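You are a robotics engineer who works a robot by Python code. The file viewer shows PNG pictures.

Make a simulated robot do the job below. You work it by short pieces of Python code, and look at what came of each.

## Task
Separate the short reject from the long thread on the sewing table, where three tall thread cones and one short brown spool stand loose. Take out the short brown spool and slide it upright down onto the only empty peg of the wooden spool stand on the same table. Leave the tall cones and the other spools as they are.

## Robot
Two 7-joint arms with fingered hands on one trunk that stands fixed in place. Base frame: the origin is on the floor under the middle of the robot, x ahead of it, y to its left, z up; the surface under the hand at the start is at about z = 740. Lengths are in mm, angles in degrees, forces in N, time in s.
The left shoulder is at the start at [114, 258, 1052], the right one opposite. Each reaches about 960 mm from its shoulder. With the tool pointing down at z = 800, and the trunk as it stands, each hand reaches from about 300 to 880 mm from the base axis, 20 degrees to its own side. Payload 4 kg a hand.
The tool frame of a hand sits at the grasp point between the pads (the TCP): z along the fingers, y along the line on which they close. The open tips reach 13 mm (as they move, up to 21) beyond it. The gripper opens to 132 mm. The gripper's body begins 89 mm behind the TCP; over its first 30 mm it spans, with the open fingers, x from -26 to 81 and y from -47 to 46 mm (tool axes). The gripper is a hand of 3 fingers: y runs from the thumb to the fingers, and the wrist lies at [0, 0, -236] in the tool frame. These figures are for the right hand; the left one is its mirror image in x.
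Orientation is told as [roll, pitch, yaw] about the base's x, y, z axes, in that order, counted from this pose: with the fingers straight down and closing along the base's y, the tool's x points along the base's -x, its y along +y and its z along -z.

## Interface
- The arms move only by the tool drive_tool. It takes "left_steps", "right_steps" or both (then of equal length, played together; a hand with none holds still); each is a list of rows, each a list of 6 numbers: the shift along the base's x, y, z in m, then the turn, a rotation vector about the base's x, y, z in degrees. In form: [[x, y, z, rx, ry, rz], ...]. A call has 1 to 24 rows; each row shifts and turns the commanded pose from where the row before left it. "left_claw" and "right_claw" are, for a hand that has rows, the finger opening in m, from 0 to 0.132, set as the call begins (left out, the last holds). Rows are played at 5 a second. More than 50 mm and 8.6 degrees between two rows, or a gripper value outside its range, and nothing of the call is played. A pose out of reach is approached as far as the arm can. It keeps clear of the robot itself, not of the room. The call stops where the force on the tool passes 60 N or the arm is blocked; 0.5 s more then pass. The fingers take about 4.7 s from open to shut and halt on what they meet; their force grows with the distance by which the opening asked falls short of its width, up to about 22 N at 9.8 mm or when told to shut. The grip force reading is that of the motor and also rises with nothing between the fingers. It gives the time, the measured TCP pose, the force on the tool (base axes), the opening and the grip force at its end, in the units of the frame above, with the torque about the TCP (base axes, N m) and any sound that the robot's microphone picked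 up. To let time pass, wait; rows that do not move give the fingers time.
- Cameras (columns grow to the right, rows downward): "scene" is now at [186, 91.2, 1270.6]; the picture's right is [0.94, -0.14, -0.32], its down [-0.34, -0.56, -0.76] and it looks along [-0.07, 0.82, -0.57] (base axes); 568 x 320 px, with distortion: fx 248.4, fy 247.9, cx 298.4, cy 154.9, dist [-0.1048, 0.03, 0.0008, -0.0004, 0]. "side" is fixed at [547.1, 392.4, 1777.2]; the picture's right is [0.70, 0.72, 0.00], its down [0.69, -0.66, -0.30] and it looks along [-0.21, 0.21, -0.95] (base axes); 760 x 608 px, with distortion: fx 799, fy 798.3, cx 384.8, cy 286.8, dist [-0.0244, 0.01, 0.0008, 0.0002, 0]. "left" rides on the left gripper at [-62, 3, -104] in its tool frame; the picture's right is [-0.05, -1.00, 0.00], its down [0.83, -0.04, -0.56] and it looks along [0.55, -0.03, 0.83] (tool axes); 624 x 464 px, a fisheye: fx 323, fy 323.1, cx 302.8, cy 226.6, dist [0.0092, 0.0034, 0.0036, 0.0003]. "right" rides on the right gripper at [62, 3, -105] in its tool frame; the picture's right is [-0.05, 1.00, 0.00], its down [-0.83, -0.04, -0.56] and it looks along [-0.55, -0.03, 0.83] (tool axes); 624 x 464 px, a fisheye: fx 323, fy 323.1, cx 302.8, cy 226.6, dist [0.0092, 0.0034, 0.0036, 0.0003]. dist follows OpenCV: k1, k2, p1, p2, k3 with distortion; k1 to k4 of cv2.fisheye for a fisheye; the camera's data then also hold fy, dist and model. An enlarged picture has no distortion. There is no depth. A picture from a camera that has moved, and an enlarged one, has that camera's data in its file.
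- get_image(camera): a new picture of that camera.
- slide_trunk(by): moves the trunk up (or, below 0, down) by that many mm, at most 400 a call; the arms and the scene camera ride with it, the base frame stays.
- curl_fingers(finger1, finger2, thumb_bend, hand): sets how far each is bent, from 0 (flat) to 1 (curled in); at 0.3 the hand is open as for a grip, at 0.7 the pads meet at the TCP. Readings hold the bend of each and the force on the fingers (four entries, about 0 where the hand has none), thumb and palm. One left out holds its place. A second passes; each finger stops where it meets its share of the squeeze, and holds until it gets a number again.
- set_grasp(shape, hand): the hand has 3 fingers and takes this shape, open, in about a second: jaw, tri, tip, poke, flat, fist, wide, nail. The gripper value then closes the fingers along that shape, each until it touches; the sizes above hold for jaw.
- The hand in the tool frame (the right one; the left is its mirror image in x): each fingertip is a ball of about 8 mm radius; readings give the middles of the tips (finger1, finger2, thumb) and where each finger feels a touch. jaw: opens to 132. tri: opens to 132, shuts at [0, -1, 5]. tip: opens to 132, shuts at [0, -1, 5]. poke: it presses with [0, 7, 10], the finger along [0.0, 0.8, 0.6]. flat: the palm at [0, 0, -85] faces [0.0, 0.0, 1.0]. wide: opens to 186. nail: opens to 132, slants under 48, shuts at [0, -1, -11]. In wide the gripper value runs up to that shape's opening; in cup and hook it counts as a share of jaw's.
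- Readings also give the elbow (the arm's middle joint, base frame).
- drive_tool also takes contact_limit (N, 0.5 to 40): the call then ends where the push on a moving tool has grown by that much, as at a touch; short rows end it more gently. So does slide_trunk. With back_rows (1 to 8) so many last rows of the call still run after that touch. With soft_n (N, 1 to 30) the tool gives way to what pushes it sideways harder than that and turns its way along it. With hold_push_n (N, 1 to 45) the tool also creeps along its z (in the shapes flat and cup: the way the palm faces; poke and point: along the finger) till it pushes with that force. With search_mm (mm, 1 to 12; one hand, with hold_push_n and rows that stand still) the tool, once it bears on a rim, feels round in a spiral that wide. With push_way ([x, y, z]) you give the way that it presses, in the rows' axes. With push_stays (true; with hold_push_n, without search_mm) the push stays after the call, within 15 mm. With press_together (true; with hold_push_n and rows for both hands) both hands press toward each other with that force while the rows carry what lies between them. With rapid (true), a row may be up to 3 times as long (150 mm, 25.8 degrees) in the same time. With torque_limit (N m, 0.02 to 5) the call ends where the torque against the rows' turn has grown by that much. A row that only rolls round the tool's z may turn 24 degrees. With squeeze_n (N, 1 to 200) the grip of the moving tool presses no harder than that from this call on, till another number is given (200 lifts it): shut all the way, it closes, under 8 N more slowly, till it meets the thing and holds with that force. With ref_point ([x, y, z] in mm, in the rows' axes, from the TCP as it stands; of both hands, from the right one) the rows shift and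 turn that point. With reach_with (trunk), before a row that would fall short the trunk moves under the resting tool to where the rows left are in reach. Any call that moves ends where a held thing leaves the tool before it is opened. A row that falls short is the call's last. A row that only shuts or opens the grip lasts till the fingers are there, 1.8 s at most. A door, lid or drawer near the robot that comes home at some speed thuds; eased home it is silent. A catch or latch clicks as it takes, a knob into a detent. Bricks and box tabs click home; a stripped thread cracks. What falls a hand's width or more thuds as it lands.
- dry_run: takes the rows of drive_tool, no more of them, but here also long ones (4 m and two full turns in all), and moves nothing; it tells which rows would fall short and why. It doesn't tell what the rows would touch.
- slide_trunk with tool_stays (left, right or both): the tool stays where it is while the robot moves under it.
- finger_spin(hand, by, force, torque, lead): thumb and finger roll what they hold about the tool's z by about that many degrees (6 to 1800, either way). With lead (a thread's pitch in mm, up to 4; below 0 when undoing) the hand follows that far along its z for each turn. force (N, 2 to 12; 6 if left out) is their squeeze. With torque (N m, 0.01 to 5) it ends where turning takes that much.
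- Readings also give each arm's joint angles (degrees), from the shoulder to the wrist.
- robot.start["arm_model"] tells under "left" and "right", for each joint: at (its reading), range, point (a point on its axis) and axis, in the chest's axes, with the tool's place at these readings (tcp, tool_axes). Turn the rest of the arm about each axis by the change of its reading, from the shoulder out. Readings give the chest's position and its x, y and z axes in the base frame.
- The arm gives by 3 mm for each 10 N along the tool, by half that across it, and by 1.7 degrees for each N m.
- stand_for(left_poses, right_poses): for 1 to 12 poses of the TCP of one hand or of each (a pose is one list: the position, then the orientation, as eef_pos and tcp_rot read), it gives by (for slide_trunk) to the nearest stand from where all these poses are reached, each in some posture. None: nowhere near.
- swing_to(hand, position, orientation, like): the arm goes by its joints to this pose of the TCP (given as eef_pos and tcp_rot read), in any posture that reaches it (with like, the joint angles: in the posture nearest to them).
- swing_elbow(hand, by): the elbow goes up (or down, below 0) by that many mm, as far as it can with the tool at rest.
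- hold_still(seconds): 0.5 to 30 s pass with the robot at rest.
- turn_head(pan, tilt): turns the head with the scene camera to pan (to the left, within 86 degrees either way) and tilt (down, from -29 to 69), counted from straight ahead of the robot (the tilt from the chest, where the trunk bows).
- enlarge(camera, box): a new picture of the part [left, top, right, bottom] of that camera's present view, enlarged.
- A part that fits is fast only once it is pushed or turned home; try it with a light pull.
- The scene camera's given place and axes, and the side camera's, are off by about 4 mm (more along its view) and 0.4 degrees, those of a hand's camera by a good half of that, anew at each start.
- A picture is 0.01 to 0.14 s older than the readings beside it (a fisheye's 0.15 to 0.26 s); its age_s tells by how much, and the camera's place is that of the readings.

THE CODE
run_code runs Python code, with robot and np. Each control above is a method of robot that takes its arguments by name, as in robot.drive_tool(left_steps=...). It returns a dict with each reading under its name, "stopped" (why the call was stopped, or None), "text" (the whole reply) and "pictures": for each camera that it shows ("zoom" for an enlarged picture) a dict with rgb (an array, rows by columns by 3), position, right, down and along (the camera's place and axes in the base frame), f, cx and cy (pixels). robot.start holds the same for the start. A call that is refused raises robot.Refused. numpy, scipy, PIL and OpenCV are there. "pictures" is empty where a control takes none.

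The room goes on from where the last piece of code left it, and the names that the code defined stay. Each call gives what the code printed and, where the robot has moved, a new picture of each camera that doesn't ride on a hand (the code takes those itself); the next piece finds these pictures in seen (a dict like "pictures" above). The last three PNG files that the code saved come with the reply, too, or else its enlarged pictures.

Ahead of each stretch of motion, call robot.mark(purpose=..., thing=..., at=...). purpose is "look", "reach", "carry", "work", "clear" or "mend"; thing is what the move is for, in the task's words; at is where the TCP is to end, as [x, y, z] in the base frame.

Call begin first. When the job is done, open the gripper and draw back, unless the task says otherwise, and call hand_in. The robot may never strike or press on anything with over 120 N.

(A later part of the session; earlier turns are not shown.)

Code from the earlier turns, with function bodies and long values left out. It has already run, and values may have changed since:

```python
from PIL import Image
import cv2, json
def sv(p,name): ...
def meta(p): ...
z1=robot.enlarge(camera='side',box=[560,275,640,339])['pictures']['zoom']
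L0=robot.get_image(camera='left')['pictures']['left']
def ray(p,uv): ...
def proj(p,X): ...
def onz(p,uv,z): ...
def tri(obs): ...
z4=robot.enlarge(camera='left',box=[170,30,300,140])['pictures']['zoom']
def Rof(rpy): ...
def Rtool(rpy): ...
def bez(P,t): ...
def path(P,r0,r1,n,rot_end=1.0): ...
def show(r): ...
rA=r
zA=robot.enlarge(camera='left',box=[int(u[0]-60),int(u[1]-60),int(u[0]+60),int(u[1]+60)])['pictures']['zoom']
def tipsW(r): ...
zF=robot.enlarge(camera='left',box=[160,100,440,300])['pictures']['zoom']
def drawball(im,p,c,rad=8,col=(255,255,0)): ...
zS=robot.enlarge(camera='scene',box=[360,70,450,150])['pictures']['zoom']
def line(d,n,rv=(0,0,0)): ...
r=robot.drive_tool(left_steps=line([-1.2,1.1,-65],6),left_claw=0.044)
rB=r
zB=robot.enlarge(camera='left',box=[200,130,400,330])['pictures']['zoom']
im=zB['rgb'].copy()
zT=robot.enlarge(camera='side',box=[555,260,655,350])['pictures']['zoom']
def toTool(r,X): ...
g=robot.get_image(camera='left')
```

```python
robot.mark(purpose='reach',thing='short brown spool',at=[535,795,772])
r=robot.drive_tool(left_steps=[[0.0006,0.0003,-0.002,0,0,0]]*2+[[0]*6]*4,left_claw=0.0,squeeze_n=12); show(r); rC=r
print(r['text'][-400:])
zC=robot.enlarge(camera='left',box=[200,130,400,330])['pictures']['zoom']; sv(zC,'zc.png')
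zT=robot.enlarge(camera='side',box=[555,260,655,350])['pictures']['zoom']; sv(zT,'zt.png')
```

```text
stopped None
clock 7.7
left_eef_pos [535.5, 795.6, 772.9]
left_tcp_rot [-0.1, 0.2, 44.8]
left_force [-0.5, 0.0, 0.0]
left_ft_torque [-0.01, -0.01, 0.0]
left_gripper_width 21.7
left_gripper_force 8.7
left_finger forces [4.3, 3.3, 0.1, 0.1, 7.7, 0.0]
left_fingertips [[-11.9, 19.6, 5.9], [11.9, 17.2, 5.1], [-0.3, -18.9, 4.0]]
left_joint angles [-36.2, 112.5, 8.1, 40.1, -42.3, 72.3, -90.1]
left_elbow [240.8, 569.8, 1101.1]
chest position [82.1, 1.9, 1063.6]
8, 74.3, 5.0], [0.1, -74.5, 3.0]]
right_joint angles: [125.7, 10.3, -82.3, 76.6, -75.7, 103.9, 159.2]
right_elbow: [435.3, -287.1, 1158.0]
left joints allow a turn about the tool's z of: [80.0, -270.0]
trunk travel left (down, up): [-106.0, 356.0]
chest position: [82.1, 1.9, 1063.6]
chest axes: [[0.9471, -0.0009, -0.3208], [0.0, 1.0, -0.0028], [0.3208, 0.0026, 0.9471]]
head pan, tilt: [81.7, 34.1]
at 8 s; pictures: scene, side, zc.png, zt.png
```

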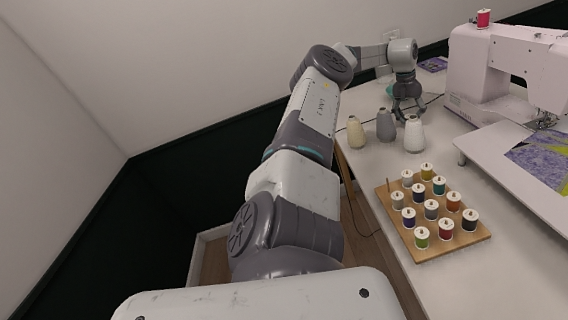

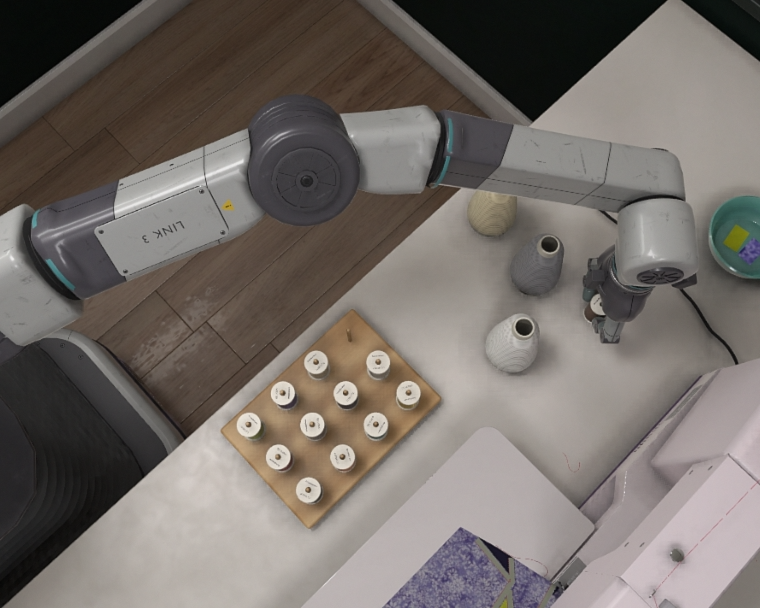

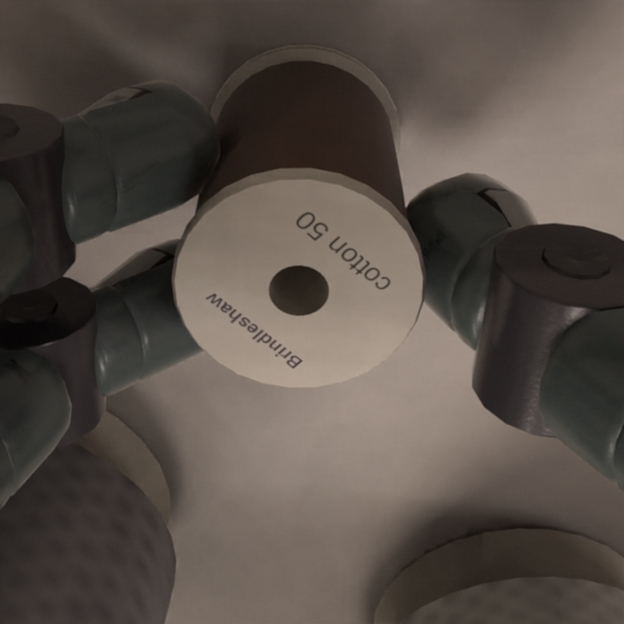

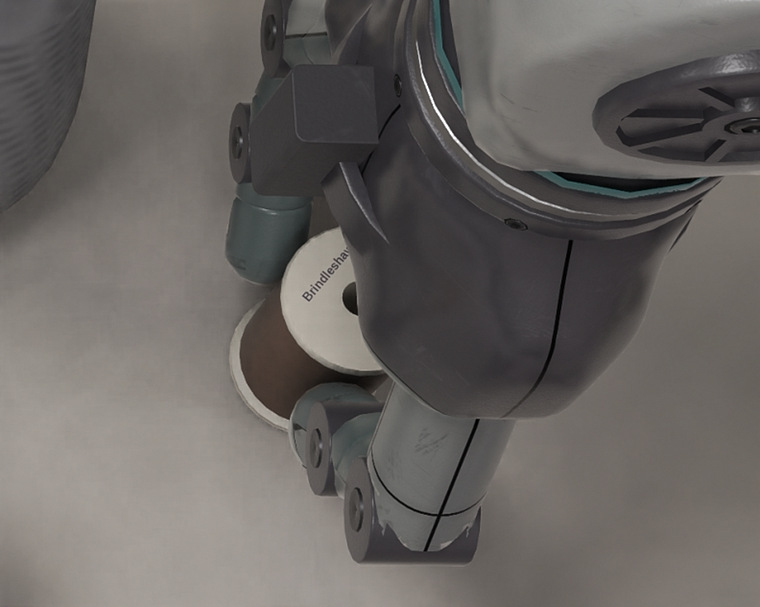

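```python
pc=np.array([536.,796.,772.])
rows,pts=path([pc,[536,796,930],[536,796,985],[440,670,950],[335.5,534.5,955],[335.5,534.5,890]],[0,0,45],[0,0,45],18)
T=np.linspace(0,1,200);Q=np.array([bez([pc,[536,796,930],[536,796,985],[440,670,950],[335.5,534.5,955],[335.5,534.5,890]],t) for t in T])
ok=True
for c in ([440,780],[490,680]):
    d=np.linalg.norm(Q[:,:2]-c,axis=1); m=Q[d<85,2].min(); print(c,'lowest TCP when within 85 mm',m); ok&=m>900
print(pts, max(np.linalg.norm(np.array(rows)[:,:3],axis=1)))
t=robot.dry_run(left_steps=rows)['text']; print(t)
if ok and t.startswith('every row'):
    robot.mark(purpose='carry',thing='short brown spool',at=[335.5,534.5,890])
    r=robot.drive_tool(left_steps=rows); show(r); rD=r
    zD=robot.enlarge(camera='left',box=[215,85,395,265])['pictures']['zoom']; sv(zD,'zd.png')
    zDs=robot.enlarge(camera='scene',box=[345,125,445,205])['pictures']['zoom']; sv(zDs,'zds.png')
```

```text
[440, 780] lowest TCP when within 85 mm 907.842008195748
[490, 680] lowest TCP when within 85 mm 933.1816942307142
[[536.   796.   772.  ]
 [536.   796.   783.84]
 [535.95 795.93 800.41]
 [535.71 795.62 821.48]
 [534.85 794.5  846.67]
 [532.35 791.22 875.26]
 [525.81 782.64 905.25]
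 [511.94 764.5  930.54]
 [492.02 738.44 944.99]
 [469.94 709.59 950.96]
 [447.54 680.36 952.06]
 [425.65 651.81 950.24]
 [404.86 624.7  946.42]
 [385.66 599.71 940.99]
 [368.57 577.47 934.02]
 [354.15 558.72 925.3 ]
 [343.2  544.5  914.38]
 [336.98 536.42 901.5 ]
 [335.5  534.5  890.  ]] 0.036843889313574324
every row is in reach
left fingertips at the last pose, as now bent (base frame): [[329.0, 557.0, 885.0], [313.0, 539.0, 886.0], [348.0, 521.0, 887.0]]
stopped None
clock 12.5
left_eef_pos [334.6, 536.4, 890.1]
left_tcp_rot [-0.1, 0.2, 44.8]
left_force [0.6, -0.2, 0.3]
left_ft_torque [-0.01, -0.01, -0.04]
left_gripper_width 21.8
left_gripper_force 11.8
left_finger forces [6.4, 4.6, 0.0, 0.0, 11.2, 0.0]
left_fingertips [[-12.2, 20.1, 4.7], [11.9, 17.8, 5.3], [-0.3, -18.9, 4.0]]
left_joint angles [63.9, 135.6, -56.8, 121.2, -64.1, 73.7, -54.1]
left_elbow [-30.6, 515.6, 1218.7]
chest position [82.0, 2.0, 1062.9]
at 12 s; pictures: scene, side, zd.png, zds.png
```

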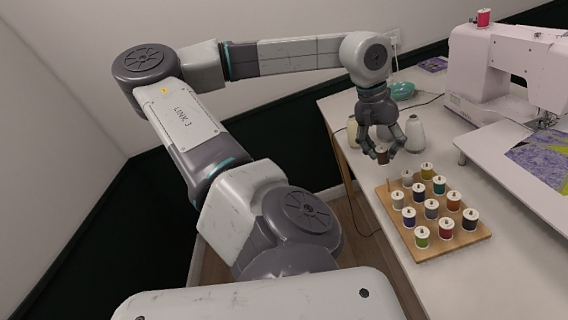

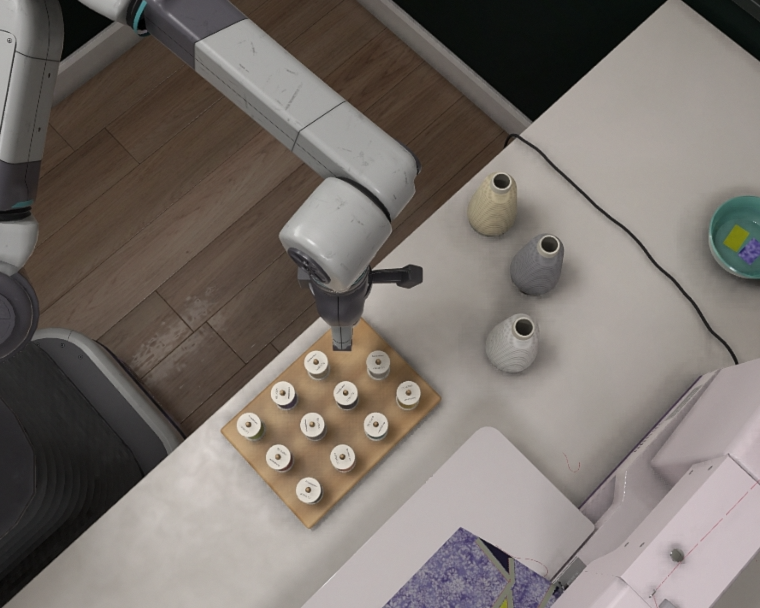

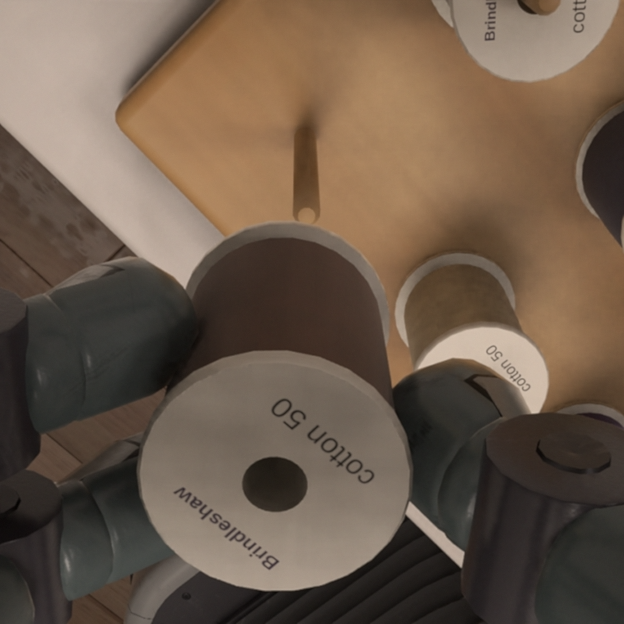

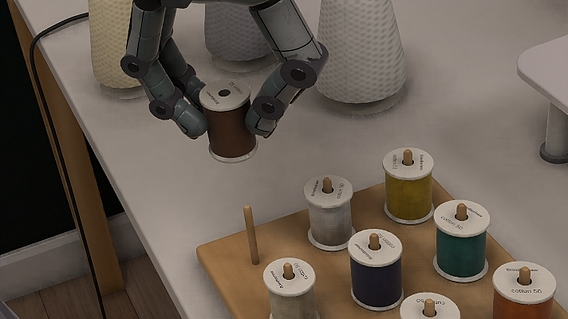

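```python
hS=robot.enlarge(camera='left',box=[235,138,365,268])['pictures']['zoom']
hW=robot.enlarge(camera='left',box=[270,40,450,220])['pictures']['zoom']
sS=robot.enlarge(camera='scene',box=[365,143,405,170])['pictures']['zoom']
def grid(p,name,s=2,step=50):
    im=cv2.resize(p['rgb'],None,fx=s,fy=s,interpolation=cv2.INTER_CUBIC)
    im=np.clip(im.astype(float)*1.4,0,255).astype(np.uint8)
    for x in range(0,p['rgb'].shape[1],step):
        cv2.putText(im,str(x),(x*s+2,12),0,0.4,(0,255,255))
        for y in range(0,p['rgb'].shape[0],step):
            cv2.drawMarker(im,(x*s,y*s),(0,255,255),cv2.MARKER_CROSS,5)
    for y in range(0,p['rgb'].shape[0],step): cv2.putText(im,str(y),(2,y*s-2),0,0.4,(0,255,255))
    Image.fromarray(im).save(name)
grid(hS,'a.png');grid(hW,'b.png');grid(sS,'c.png')
```

```text
at 12 s; pictures: a.png, b.png, c.png
```

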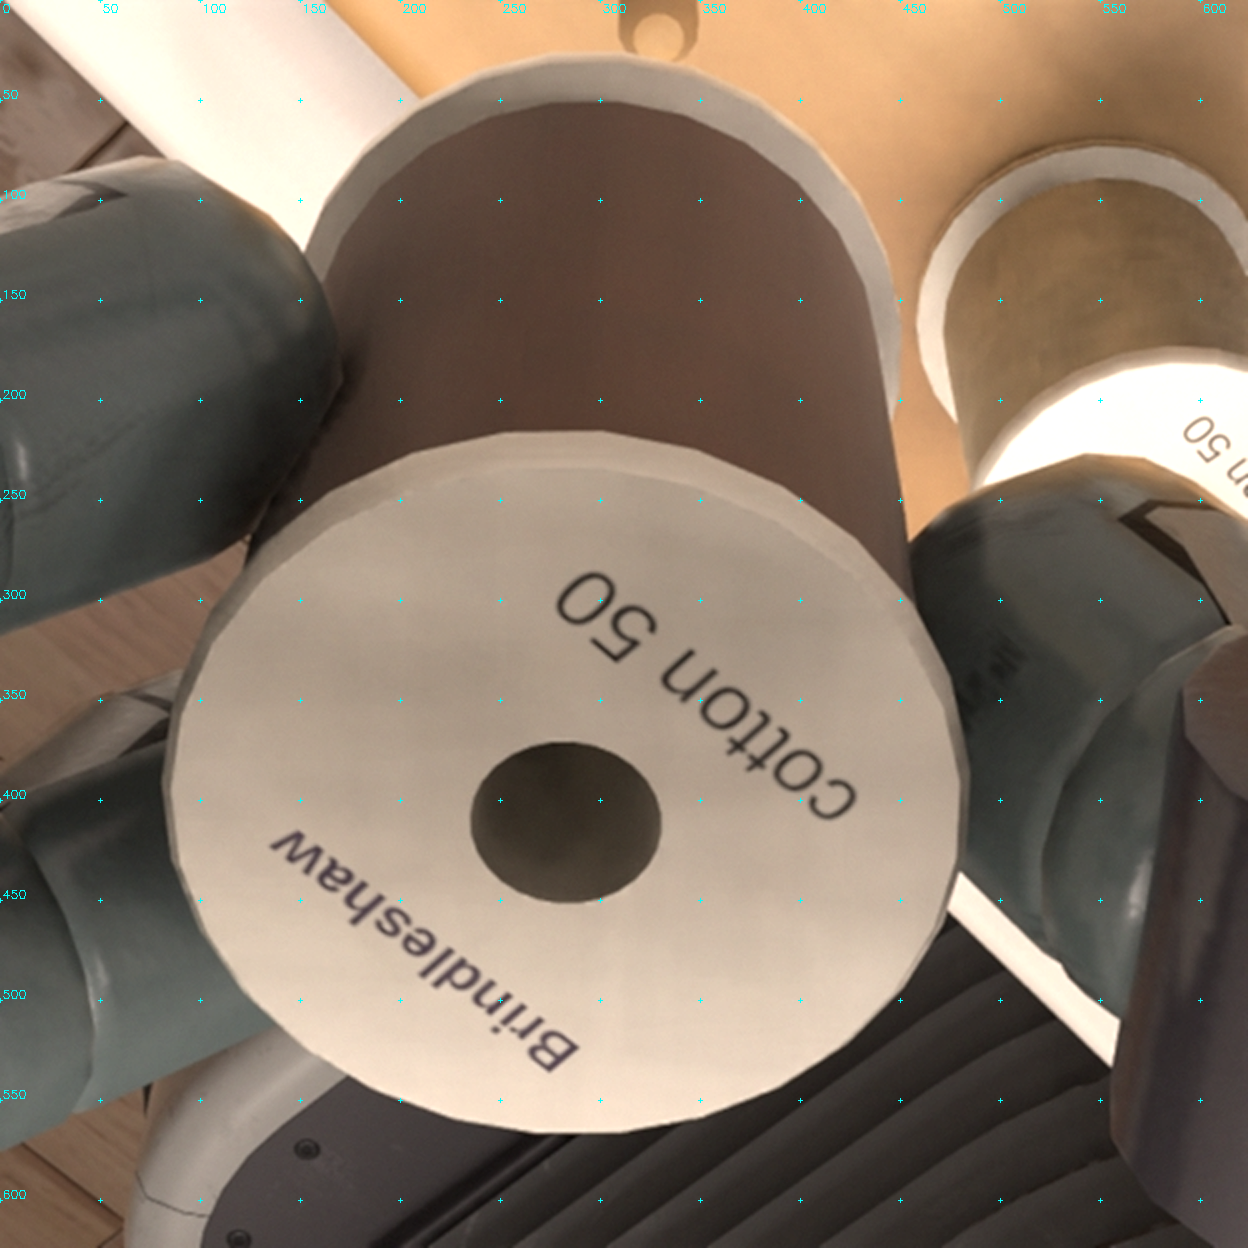

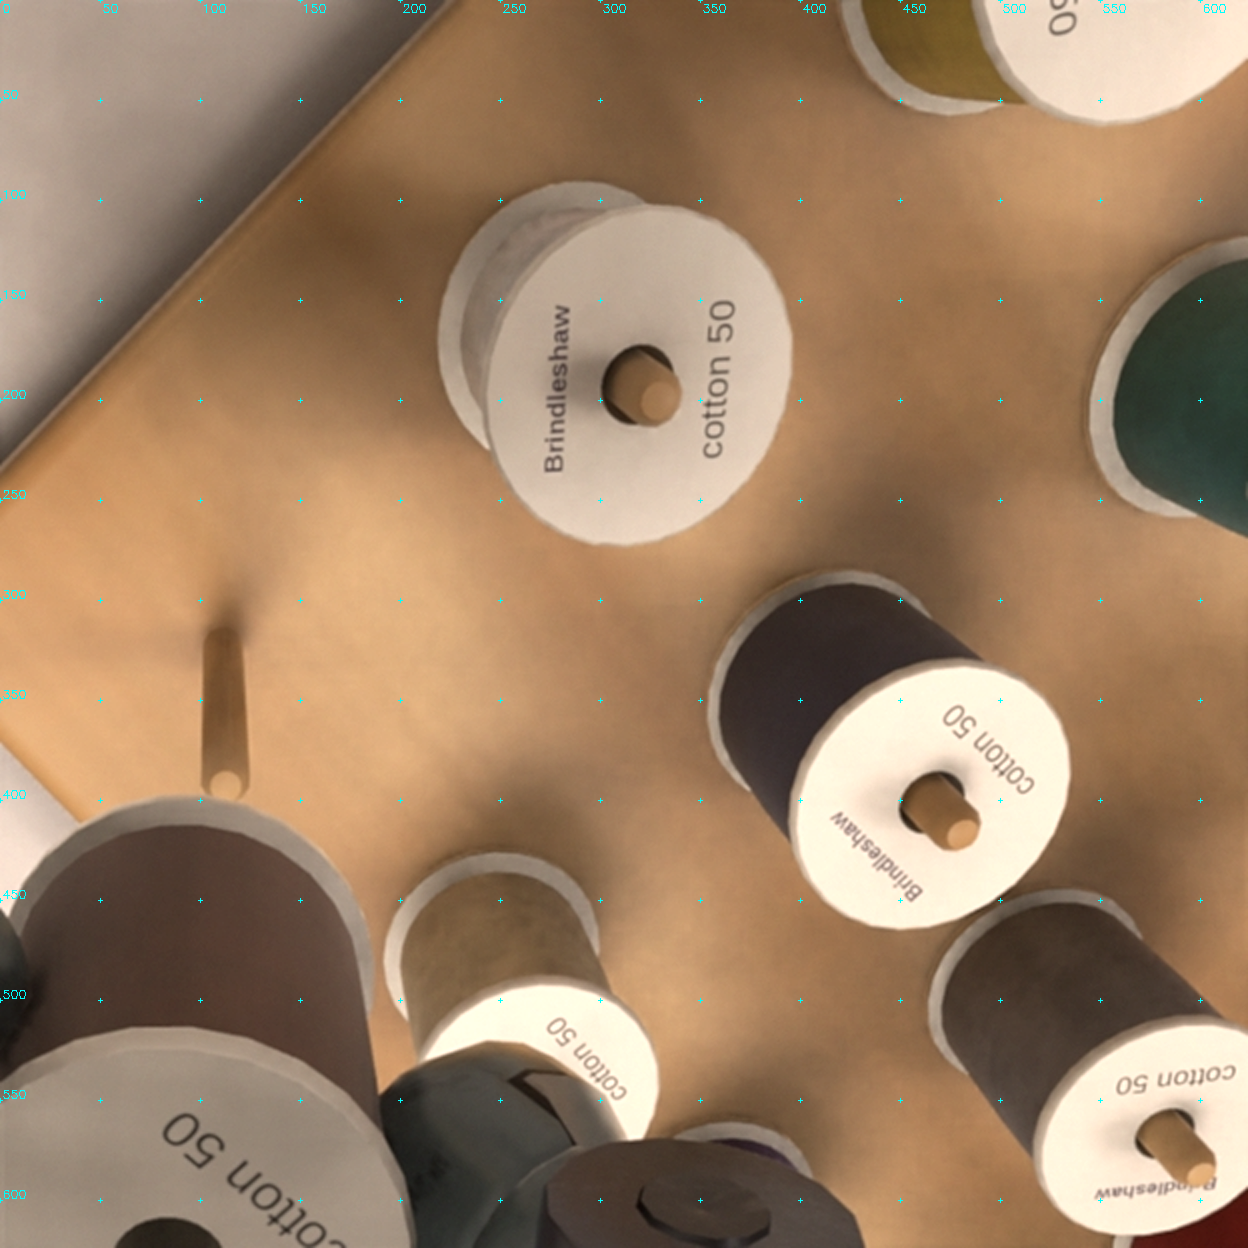

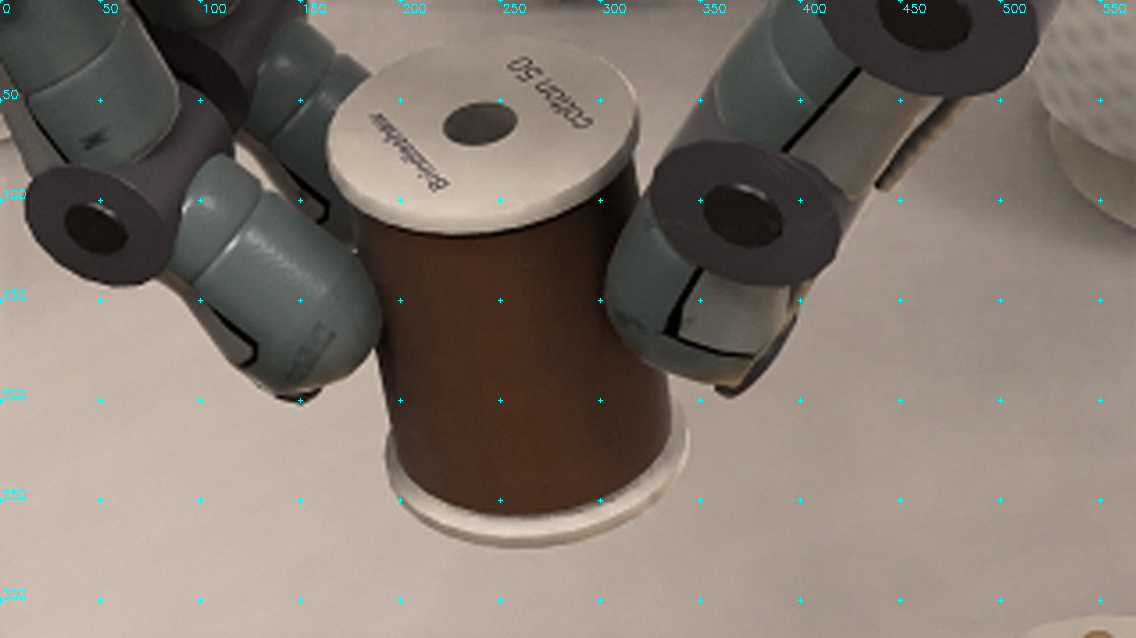

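```python
from scipy.optimize import least_squares
from scipy.ndimage import map_coordinates, gaussian_filter
def refine(p,pts,c,w=4):
    g=gaussian_filter(p['rgb'].astype(float),(1,1,0)); out=[]
    for q in np.array(pts,float):
        n=q-c; n/=np.linalg.norm(n); s=np.arange(-w,w+.01,.1); xy=q+s[:,None]*n
        v=np.stack([map_coordinates(g[...,k],[xy[:,1],xy[:,0]],order=3) for k in range(3)],1)
        d=np.linalg.norm(np.gradient(v,axis=0),axis=1); out.append(xy[np.argmax(d)])
    return np.array(out)
def cres(p,pts,c,n,R):
    d=ray(p,pts); t=((c-p['position'])@n)/(d@n); X=p['position']+d*t[:,None]
    return np.linalg.norm(X-c,axis=1)-R
h=lambda a:np.array(a,float)/2-0.25
far=refine(hS,h([(566,1133),(450,1119),(330,1060),(230,972),(700,1118),(830,1048),(920,948),(390,1095),(770,1088),(270,1018),(880,1000)]),h((566,800)))
near=refine(hS,h([(550,430),(410,452),(300,520),(700,448),(830,520),(930,640),(190,660),(350,485),(770,478),(880,572),(240,585),(955,700)]),h((566,800)))
bore=refine(hS,h([(471,820),(661,824),(566,742),(566,902),(500,765),(634,765),(500,879),(634,880)]),h((566,822)))
bot=refine(hS,h([(590,52),(450,83),(350,168),(730,83),(840,185),(898,320),(520,60),(790,127),(878,250),(320,215),(898,385)]),h((595,330)),3)
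def nrm(a,b): n=np.array([a,b,1.]); return n/np.linalg.norm(n)
def f(x,H):
    c=x[:3];n=nrm(*x[3:5])
    return np.r_[cres(hS,far,c,n,15),cres(hS,near,c-x[5]*n,n,15),cres(hS,bore,c,n,x[6]),cres(hS,bot,c-(H if H else x[7])*n,n,15)]
for H in (None,40,42,43):
    s=least_squares(f,[333,538,902,0,0,2,3.5,42],args=(H,)); x=s.x; n=nrm(*x[3:5])
    print(H,x,'tilt deg',np.degrees(x[3:5]),'bottom',x[:3]-(H or x[7])*n,'rms',np.sqrt(np.mean(s.fun**2)))
up=np.array([0,0,1.])
n1=refine(hW,h([(660,205),(750,245),(792,350),(765,455),(700,520),(615,544),(540,517),(710,217),(780,290)]),h((640,380)))
n1b=refine(hW,h([(603,388),(612,360),(640,344),(612,412)]),h((640,385)),2)
s=least_squares(lambda c:np.r_[cres(hW,n1,c,up,15),cres(hW,n1b,c,up,x[6])],[390,536,795]); print(s.x,s.fun.std())
n2=refine(hW,h([(1050,710),(1069,775),(1040,860),(980,910),(900,928),(830,905),(797,855)]),h((932,800)))
n2b=refine(hW,h([(901,805),(912,783),(938,772)]),h((932,803)),2)
s=least_squares(lambda c:np.r_[cres(hW,n2,c,up,15),cres(hW,n2b,c,up,x[6])],[390,480,795]); print(s.x,s.fun.std())
for z in (800,802,804,806,808):
    a=onz(hW,h([(226,786),(659,400),(963,834),(1201,1172)]),z); print(z,a[0],onz(hS,h((658,38)),z),np.linalg.norm(np.diff(a,axis=0),axis=1))
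print('peg two hand views',tri([(hS,h((658,38))),(z4,(220,497))]))
print('peg hand+scene',tri([(hS,h((658,38))),(zDs,(247,207))]))
print('spool top hand+scene',tri([(hS,h((566,823))),(sS,h((480,123)))]))
```

```text
None [333.5  539.03 900.25  -0.01   0.     2.61   3.61  41.26] tilt deg [-0.64  0.21] bottom [333.96 538.88 858.99] rms 0.048746520336610324
40 [333.59 539.12 900.49  -0.02  -0.     2.63   3.61  42.  ] tilt deg [-0.98 -0.23] bottom [334.27 539.28 860.5 ] rms 0.0642383093644294
42 [333.45 538.99 900.13  -0.01   0.01   2.58   3.61  42.  ] tilt deg [-0.45  0.46] bottom [333.78 538.66 858.13] rms 0.05435142605542795
43 [333.41 538.94 899.99  -0.     0.01   2.54   3.6   42.  ] tilt deg [-0.18  0.78] bottom [333.54 538.36 857.  ] rms 0.0743459660828062
[389.83 535.2  794.8 ] 0.07813450701150638
[389.76 477.77 793.85] 0.0483325181438737
800 [333.85 533.8  800.  ] [333.79 533.88 800.  ] [56.37 58.33 57.89]
802 [334.29 534.3  802.  ] [334.24 534.38 802.  ] [55.79 57.72 57.3 ]
804 [334.74 534.8  804.  ] [334.69 534.88 804.  ] [55.21 57.12 56.7 ]
806 [335.19 535.3  806.  ] [335.13 535.38 806.  ] [54.62 56.52 56.1 ]
808 [335.63 535.8  808.  ] [335.58 535.88 808.  ] [54.04 55.92 55.51]
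peg two hand views (array([335.28, 535.93, 808.4 ]), [0.38, 0.38])
peg hand+scene (array([335.15, 534.02, 802.06]), [0.97, 0.97])
spool top hand+scene (array([333.19, 537.15, 897.11]), [1.2, 1.2])
at 12 s; pictures: none, as the robot has not moved
```

```python
xS=least_squares(f,[333,538,902,0,0,2,3.5,42],args=(41.6,)).x
B=xS[:3]-41.6*nrm(*xS[3:5])
def camM(p): return np.stack([p['right'],p['down'],p['along']],1)
Bc=(B-hS['position'])@camM(hS); Tc=(xS[:3]-hS['position'])@camM(hS)
robot.mark(purpose='carry',thing='short brown spool',at=[336,533,842])
r=robot.drive_tool(left_steps=line([1.1,-3.3,-48],6)); show(r); rE=r
hS2=robot.enlarge(camera='left',box=[235,138,365,268])['pictures']['zoom']
hW2=robot.enlarge(camera='left',box=[270,50,470,250])['pictures']['zoom']
sS2=robot.enlarge(camera='scene',box=[360,158,420,198])['pictures']['zoom']
grid(hS2,'a.png');grid(hW2,'b.png');grid(sS2,'c.png')
```

```text
stopped None
clock 14.1
left_eef_pos [335.0, 533.4, 843.0]
left_tcp_rot [-0.1, 0.3, 44.8]
left_force [0.0, -0.2, -0.7]
left_ft_torque [0.02, -0.02, -0.04]
left_gripper_width 21.8
left_gripper_force 11.8
left_finger forces [6.6, 4.7, 0.0, 0.0, 11.1, 0.0]
left_fingertips [[-12.2, 20.1, 4.7], [11.9, 17.8, 5.3], [-0.3, -18.9, 4.0]]
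left_joint angles [62.0, 132.9, -61.5, 122.7, -68.3, 67.3, -52.0]
left_elbow [-20.7, 523.1, 1213.8]
chest position [82.1, 2.1, 1062.9]
at 14 s; pictures: scene, side, a.png, b.png, c.png
```

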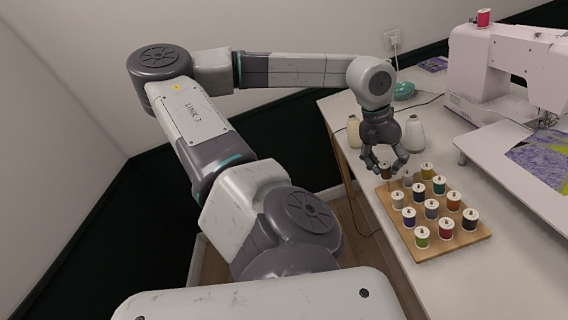

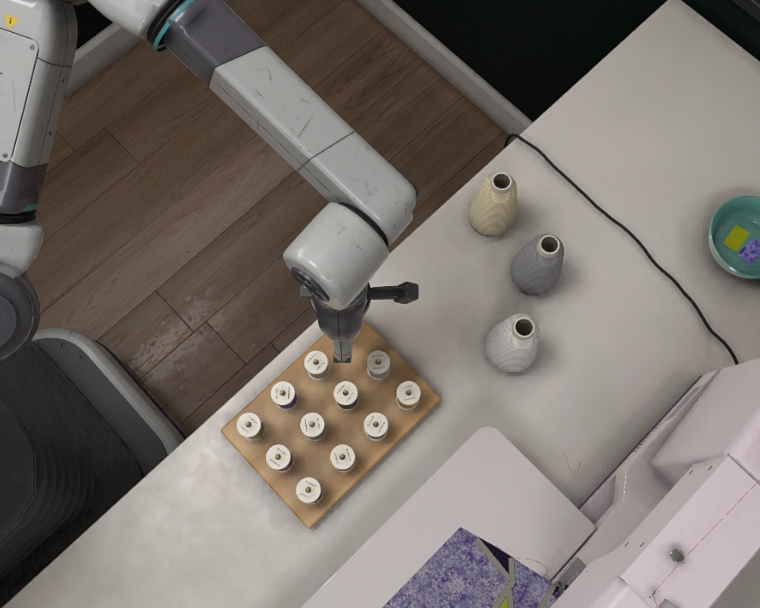

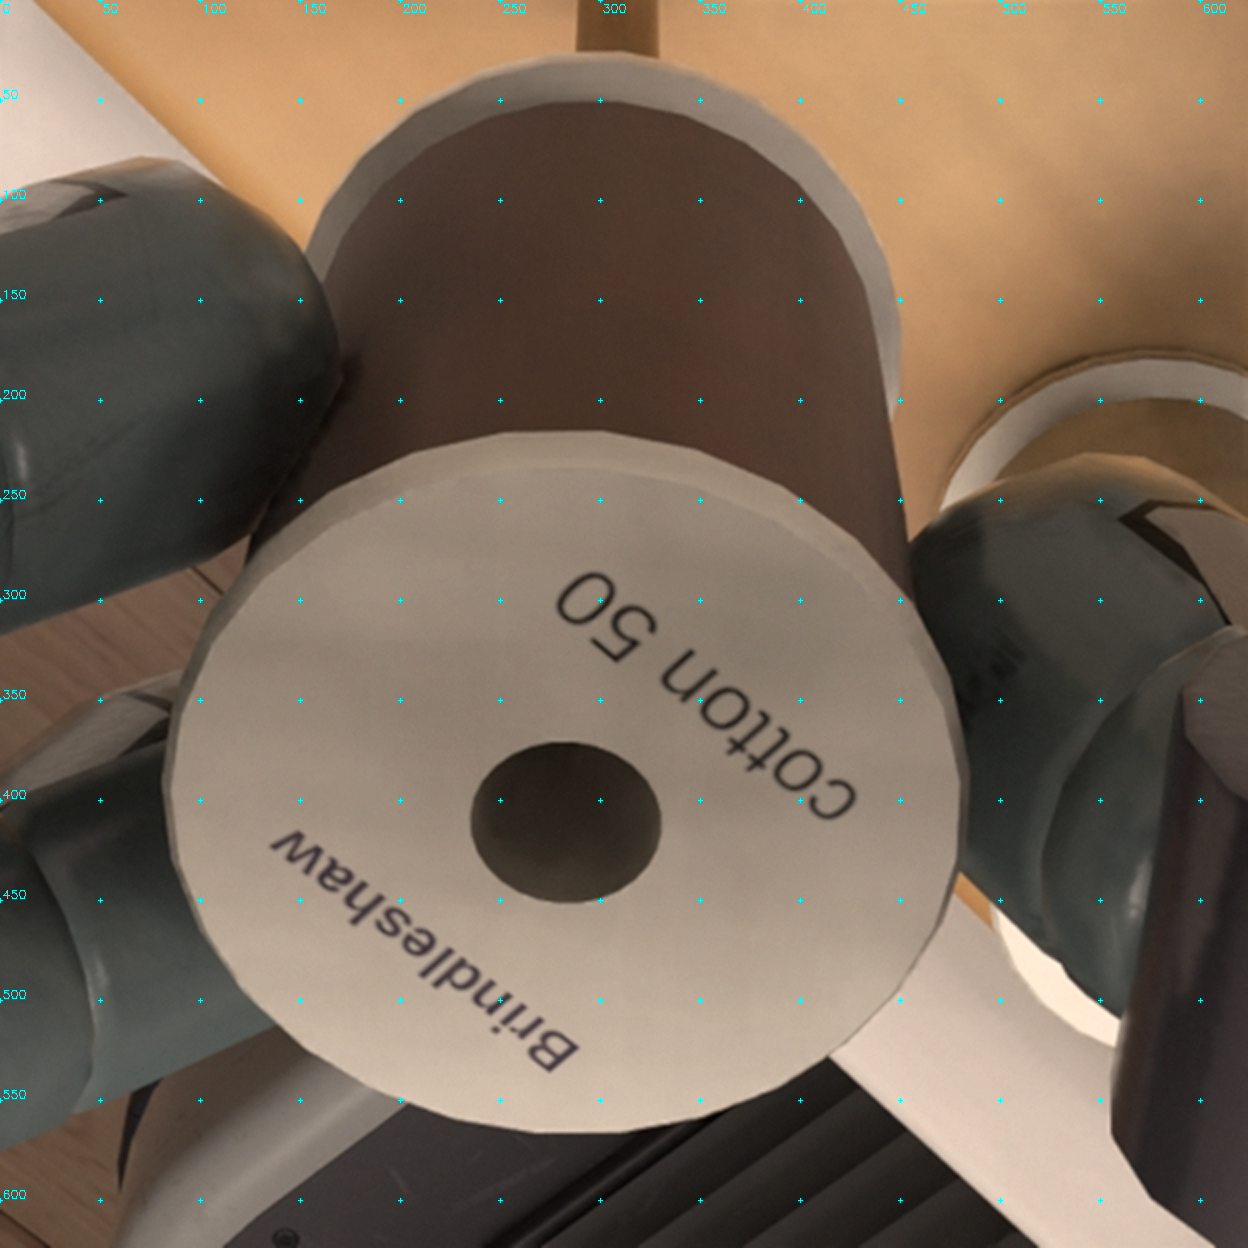

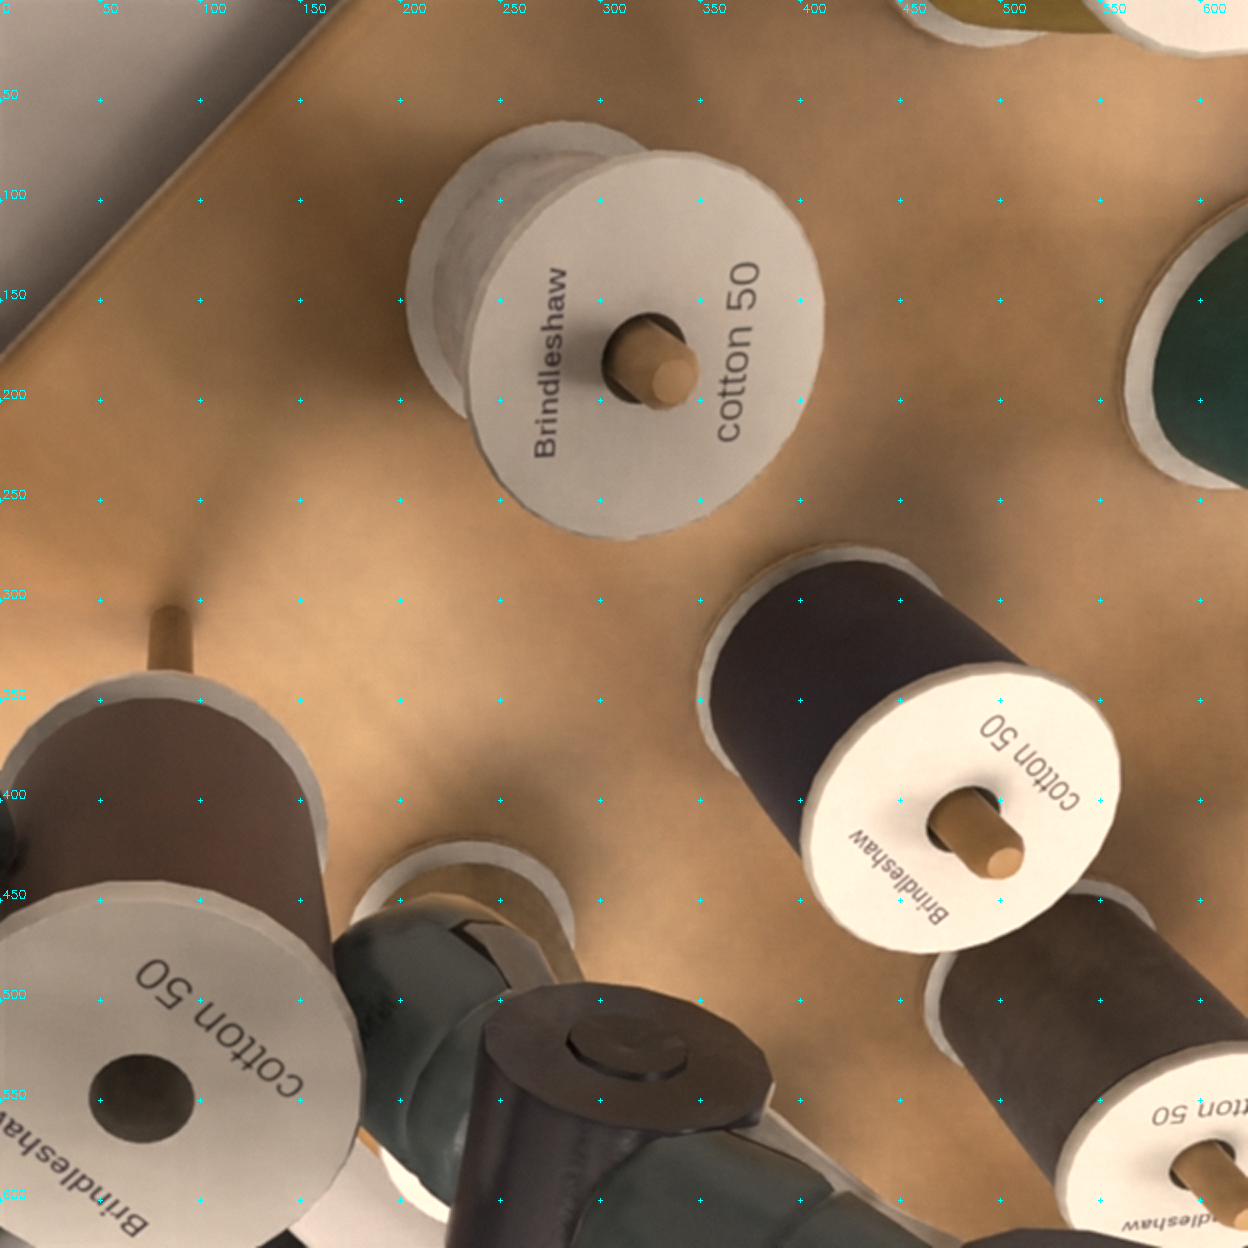

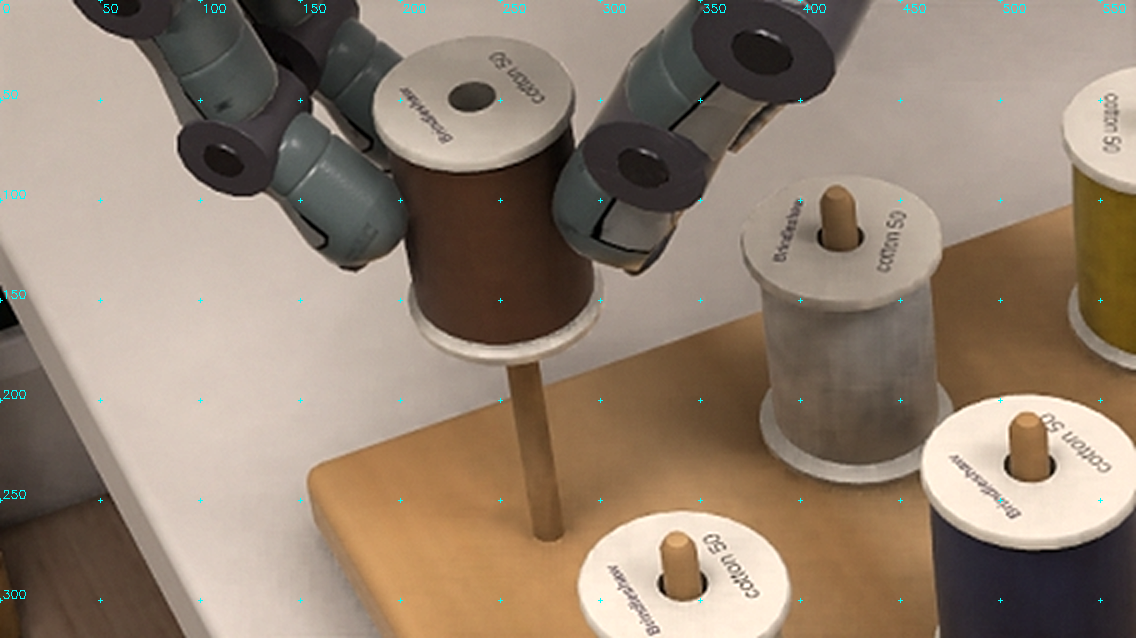

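```python
B2=hS2['position']+camM(hS2)@Bc; T2=hS2['position']+camM(hS2)@Tc; print('bottom',B2,'top',T2)
m1=refine(hW2,h([(670,151),(770,192),(824,310),(795,430),(720,505),(620,539),(530,505),(720,162),(808,245)]),h((645,350)))
m1b=refine(hW2,h([(603,362),(614,332),(650,313),(612,392),(675,323)]),h((645,358)),2)
s1=least_squares(lambda c:np.r_[cres(hW2,m1,c,up,15),cres(hW2,m1b,c,up,3.61)],[390,536,795]); print(s1.x,s1.fun.std())
m2=refine(hW2,h([(1098,712),(1120,780),(1090,870),(1020,928),(925,953),(848,928),(812,870)]),h((962,810)))
m2b=refine(hW2,h([(927,825),(940,799),(972,787)]),h((963,820)),2)
s2=least_squares(lambda c:np.r_[cres(hW2,m2,c,up,15),cres(hW2,m2b,c,up,3.61)],[390,480,795]); print(s2.x,s2.fun.std())
sh=(s1.x+s2.x)/2-(np.array([389.83,535.2,794.8])+[389.76,477.77,793.85])/2; print('shift',sh)
Pg=np.array([334.83,534.97,804.5])+sh; print('peg',Pg,'need',Pg-B2)
# lateral offsets (vertical planes through the camera)
def lat(p,uvpeg,X):
    d=ray(p,uvpeg)[:2]; d/=np.linalg.norm(d); n=np.array([d[1],-d[0]])
    return n, -(X[:2]-p['position'][:2])@n
e=refine(hS2,h([(577,30),(658,30)]),h((617,30))).mean(0)
a=lat(hS2,e,B2); print('hand',a)
e2=refine(sS2,h([(509,378),(540,373)]),h((524.5,375.5)),2).mean(0)
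e3=refine(sS2,h([(531,524),(561,519)]),h((546,521.5)),2).mean(0)
bs=refine(sS2,h([(409,305),(420,335),(450,356),(500,364),(550,354),(585,332),(602,300)]),h((505,300)),2)
sb=least_squares(lambda c:cres(sS2,bs,np.r_[c,809],up,15),[335,533]); print(sb.x,sb.fun)
b=lat(sS2,e2,sb.x); print('scene',b,lat(sS2,e3,sb.x),'top',lat(sS2,e2,onz(sS2,h((471,97)),850.5)))
print(np.linalg.solve([a[0],b[0]],[a[1],b[1]]))
```

```text
bottom [333.19 534.41 811.95] top [332.79 534.69 853.55]
[388.36 533.69 794.61] 0.11493787072600875
[388.34 475.88 793.22] 0.04822724006846323
shift [-1.44 -1.7  -0.41]
peg [333.39 533.27 804.09] need [ 0.19 -1.14 -7.86]
hand (array([-0.72,  0.69]), np.float64(-0.6768701264344081))
[333.62 530.67] [-0.59  0.07  0.6  -0.18 -0.19 -0.21  0.02]
scene (array([ 0.95, -0.32]), np.float64(1.2541790658566587)) (array([ 0.95, -0.32]), np.float64(1.3000322881995583)) top (array([ 0.95, -0.32]), np.float64(1.2966907903018674))
[1.53 0.61]
at 14 s; pictures: none, as the robot has not moved
```

```python
dz=[2,3,2,2,2,3,4,5,5,5,5,5,5,4,3,2,1.5,1.5,1,1,1]
rows=[[0,0,-d/1000,0,0,0] for d in dz]; rows[0][0]=0.0007; rows[0][1]=-0.00065
print(sum(dz))
robot.mark(purpose='carry',thing='short brown spool onto the empty peg',at=[335.7,532.8,783])
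r=robot.drive_tool(left_steps=rows,contact_limit=3); show(r); rF=r
print(r['text'][-200:])
hS3=robot.enlarge(camera='left',box=[200,110,420,330])['pictures']['zoom']; sv(hS3,'a.png')
sS3=robot.enlarge(camera='scene',box=[360,162,420,202])['pictures']['zoom']; grid(sS3,'c.png')
```

```text
63.0
stopped stopped in row 17 (left hand): the force on the tool changed by as much as was asked; the commanded pose now lies on the row's line, as far along as the tool got
clock 18.0
left_eef_pos [333.8, 530.1, 787.8]
left_tcp_rot [-0.1, 0.2, 44.8]
left_force [-0.6, 1.4, 0.7]
left_ft_torque [0.02, 0.0, 0.01]
left_gripper_width 21.7
left_gripper_force 12.2
left_finger forces [6.7, 4.4, 0.0, 0.1, 11.1, 0.0]
left_fingertips [[-12.2, 18.9, 4.9], [11.9, 17.8, 5.3], [-0.3, -18.9, 4.0]]
left_joint angles [58.8, 128.7, -66.1, 122.6, -73.2, 60.1, -49.3]
left_elbow [1.5, 538.2, 1204.7]
chest position [82.1, 2.0, 1062.9]
, 0.947]]
head pan, tilt: [81.7, 34.1]
stopped in row 17 (left hand): the force on the tool changed by as much as was asked; the commanded pose now lies on the row's line, as far along as the tool got
at 18 s; pictures: scene, side, a.png, c.png
```

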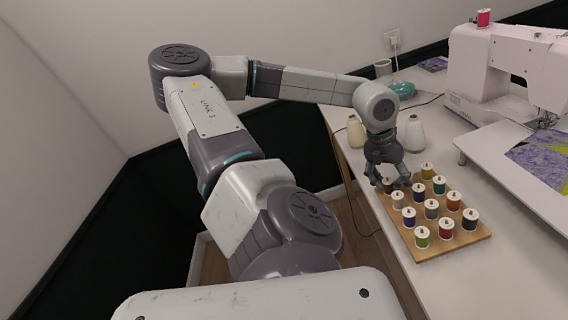

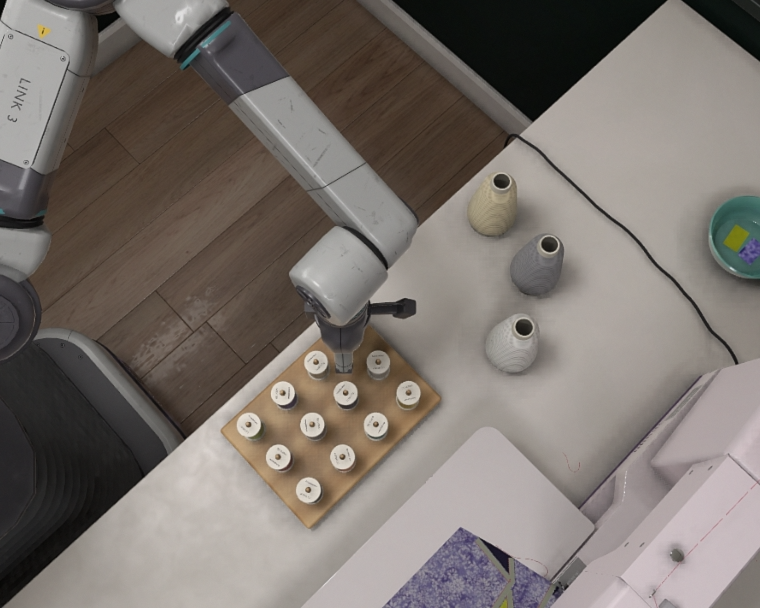

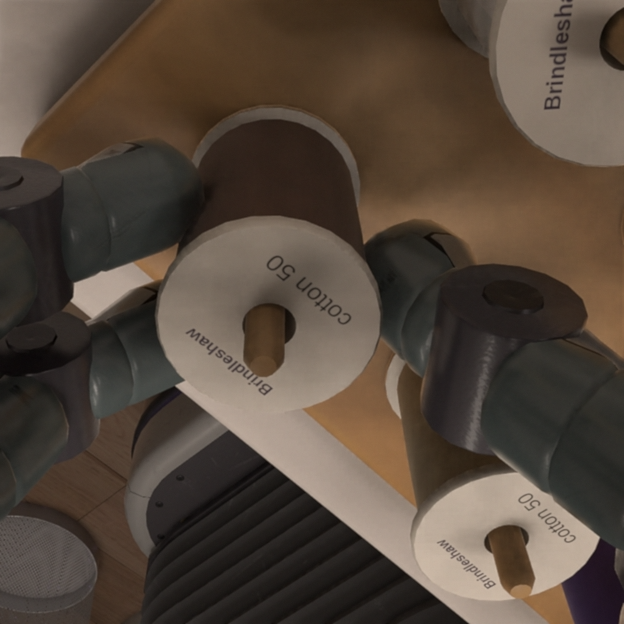

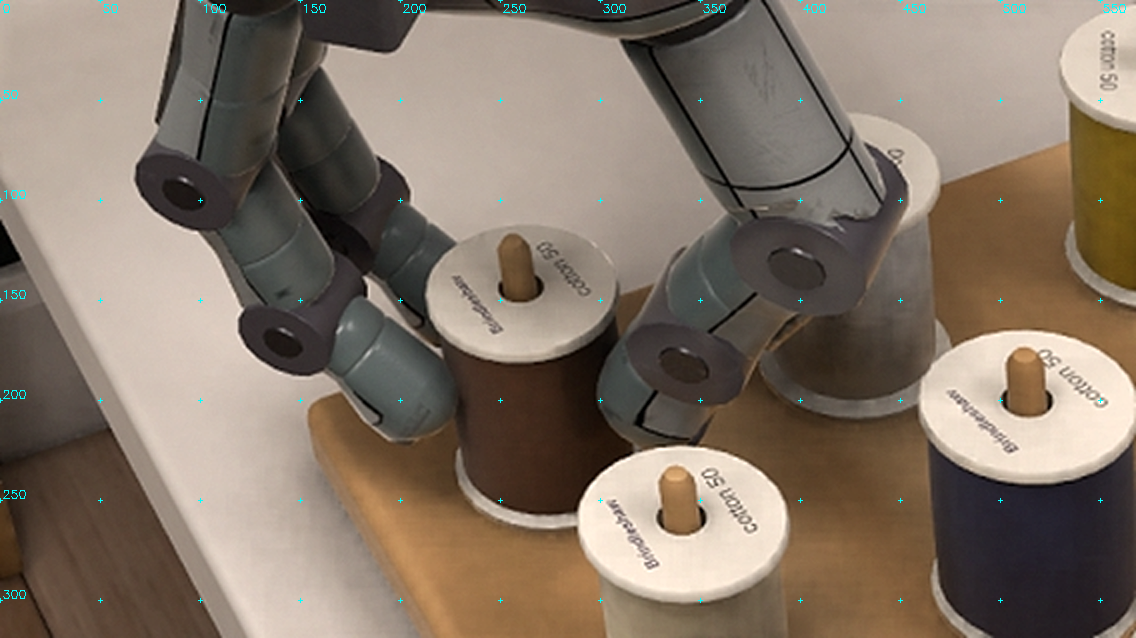

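```python
robot.mark(purpose='clear',thing='short brown spool',at=[334,531,920])
r=robot.drive_tool(left_steps=[[0]*6],left_claw=0.039); show(r)
if r['left_gripper_width']>35 and max(r['left_finger forces'])<1:
    r=robot.drive_tool(left_steps=line([0,0,132],9)); show(r)
a=robot.enlarge(camera='scene',box=[360,150,500,270])['pictures']['zoom']; sv(a,'a.png')
b=robot.enlarge(camera='scene',box=[360,162,420,202])['pictures']['zoom']; sv(b,'b.png')
c=robot.get_image(camera='left')['pictures']['left']; sv(c,'c.png')
```

```text
stopped None
clock 19.2
left_eef_pos [333.8, 530.1, 787.7]
left_tcp_rot [-0.1, 0.2, 44.8]
left_force [-0.3, 0.4, -0.3]
left_ft_torque [-0.01, 0.01, -0.01]
left_gripper_width 37.5
left_gripper_force 0.1
left_finger forces [0.0, 0.0, 0.0, 0.1, 0.0, 0.0]
left_fingertips [[-12.0, 27.5, 4.8], [12.6, 26.9, 4.9], [0.1, -27.8, 5.0]]
left_joint angles [58.8, 128.7, -66.1, 122.6, -73.2, 60.1, -49.3]
left_elbow [1.5, 538.2, 1204.7]
chest position [82.1, 2.1, 1062.9]
stopped None
clock 21.3
left_eef_pos [336.7, 530.8, 919.8]
left_tcp_rot [-0.1, 0.2, 44.8]
left_force [0.2, -0.1, -0.5]
left_ft_torque [-0.02, -0.01, -0.01]
left_gripper_width 37.9
left_gripper_force 0.0
left_finger forces [0.0, 0.0, 0.1, 0.0, 0.0, 0.0]
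left_fingertips [[-12.0, 27.5, 4.8], [12.2, 28.0, 5.1], [0.0, -28.3, 4.1]]
left_joint angles [65.3, 135.7, -53.0, 120.5, -62.5, 78.3, -53.3]
left_elbow [-38.8, 515.2, 1218.3]
chest position [81.8, 2.2, 1063.2]
at 21 s; pictures: scene, side, a.png, b.png, c.png
```

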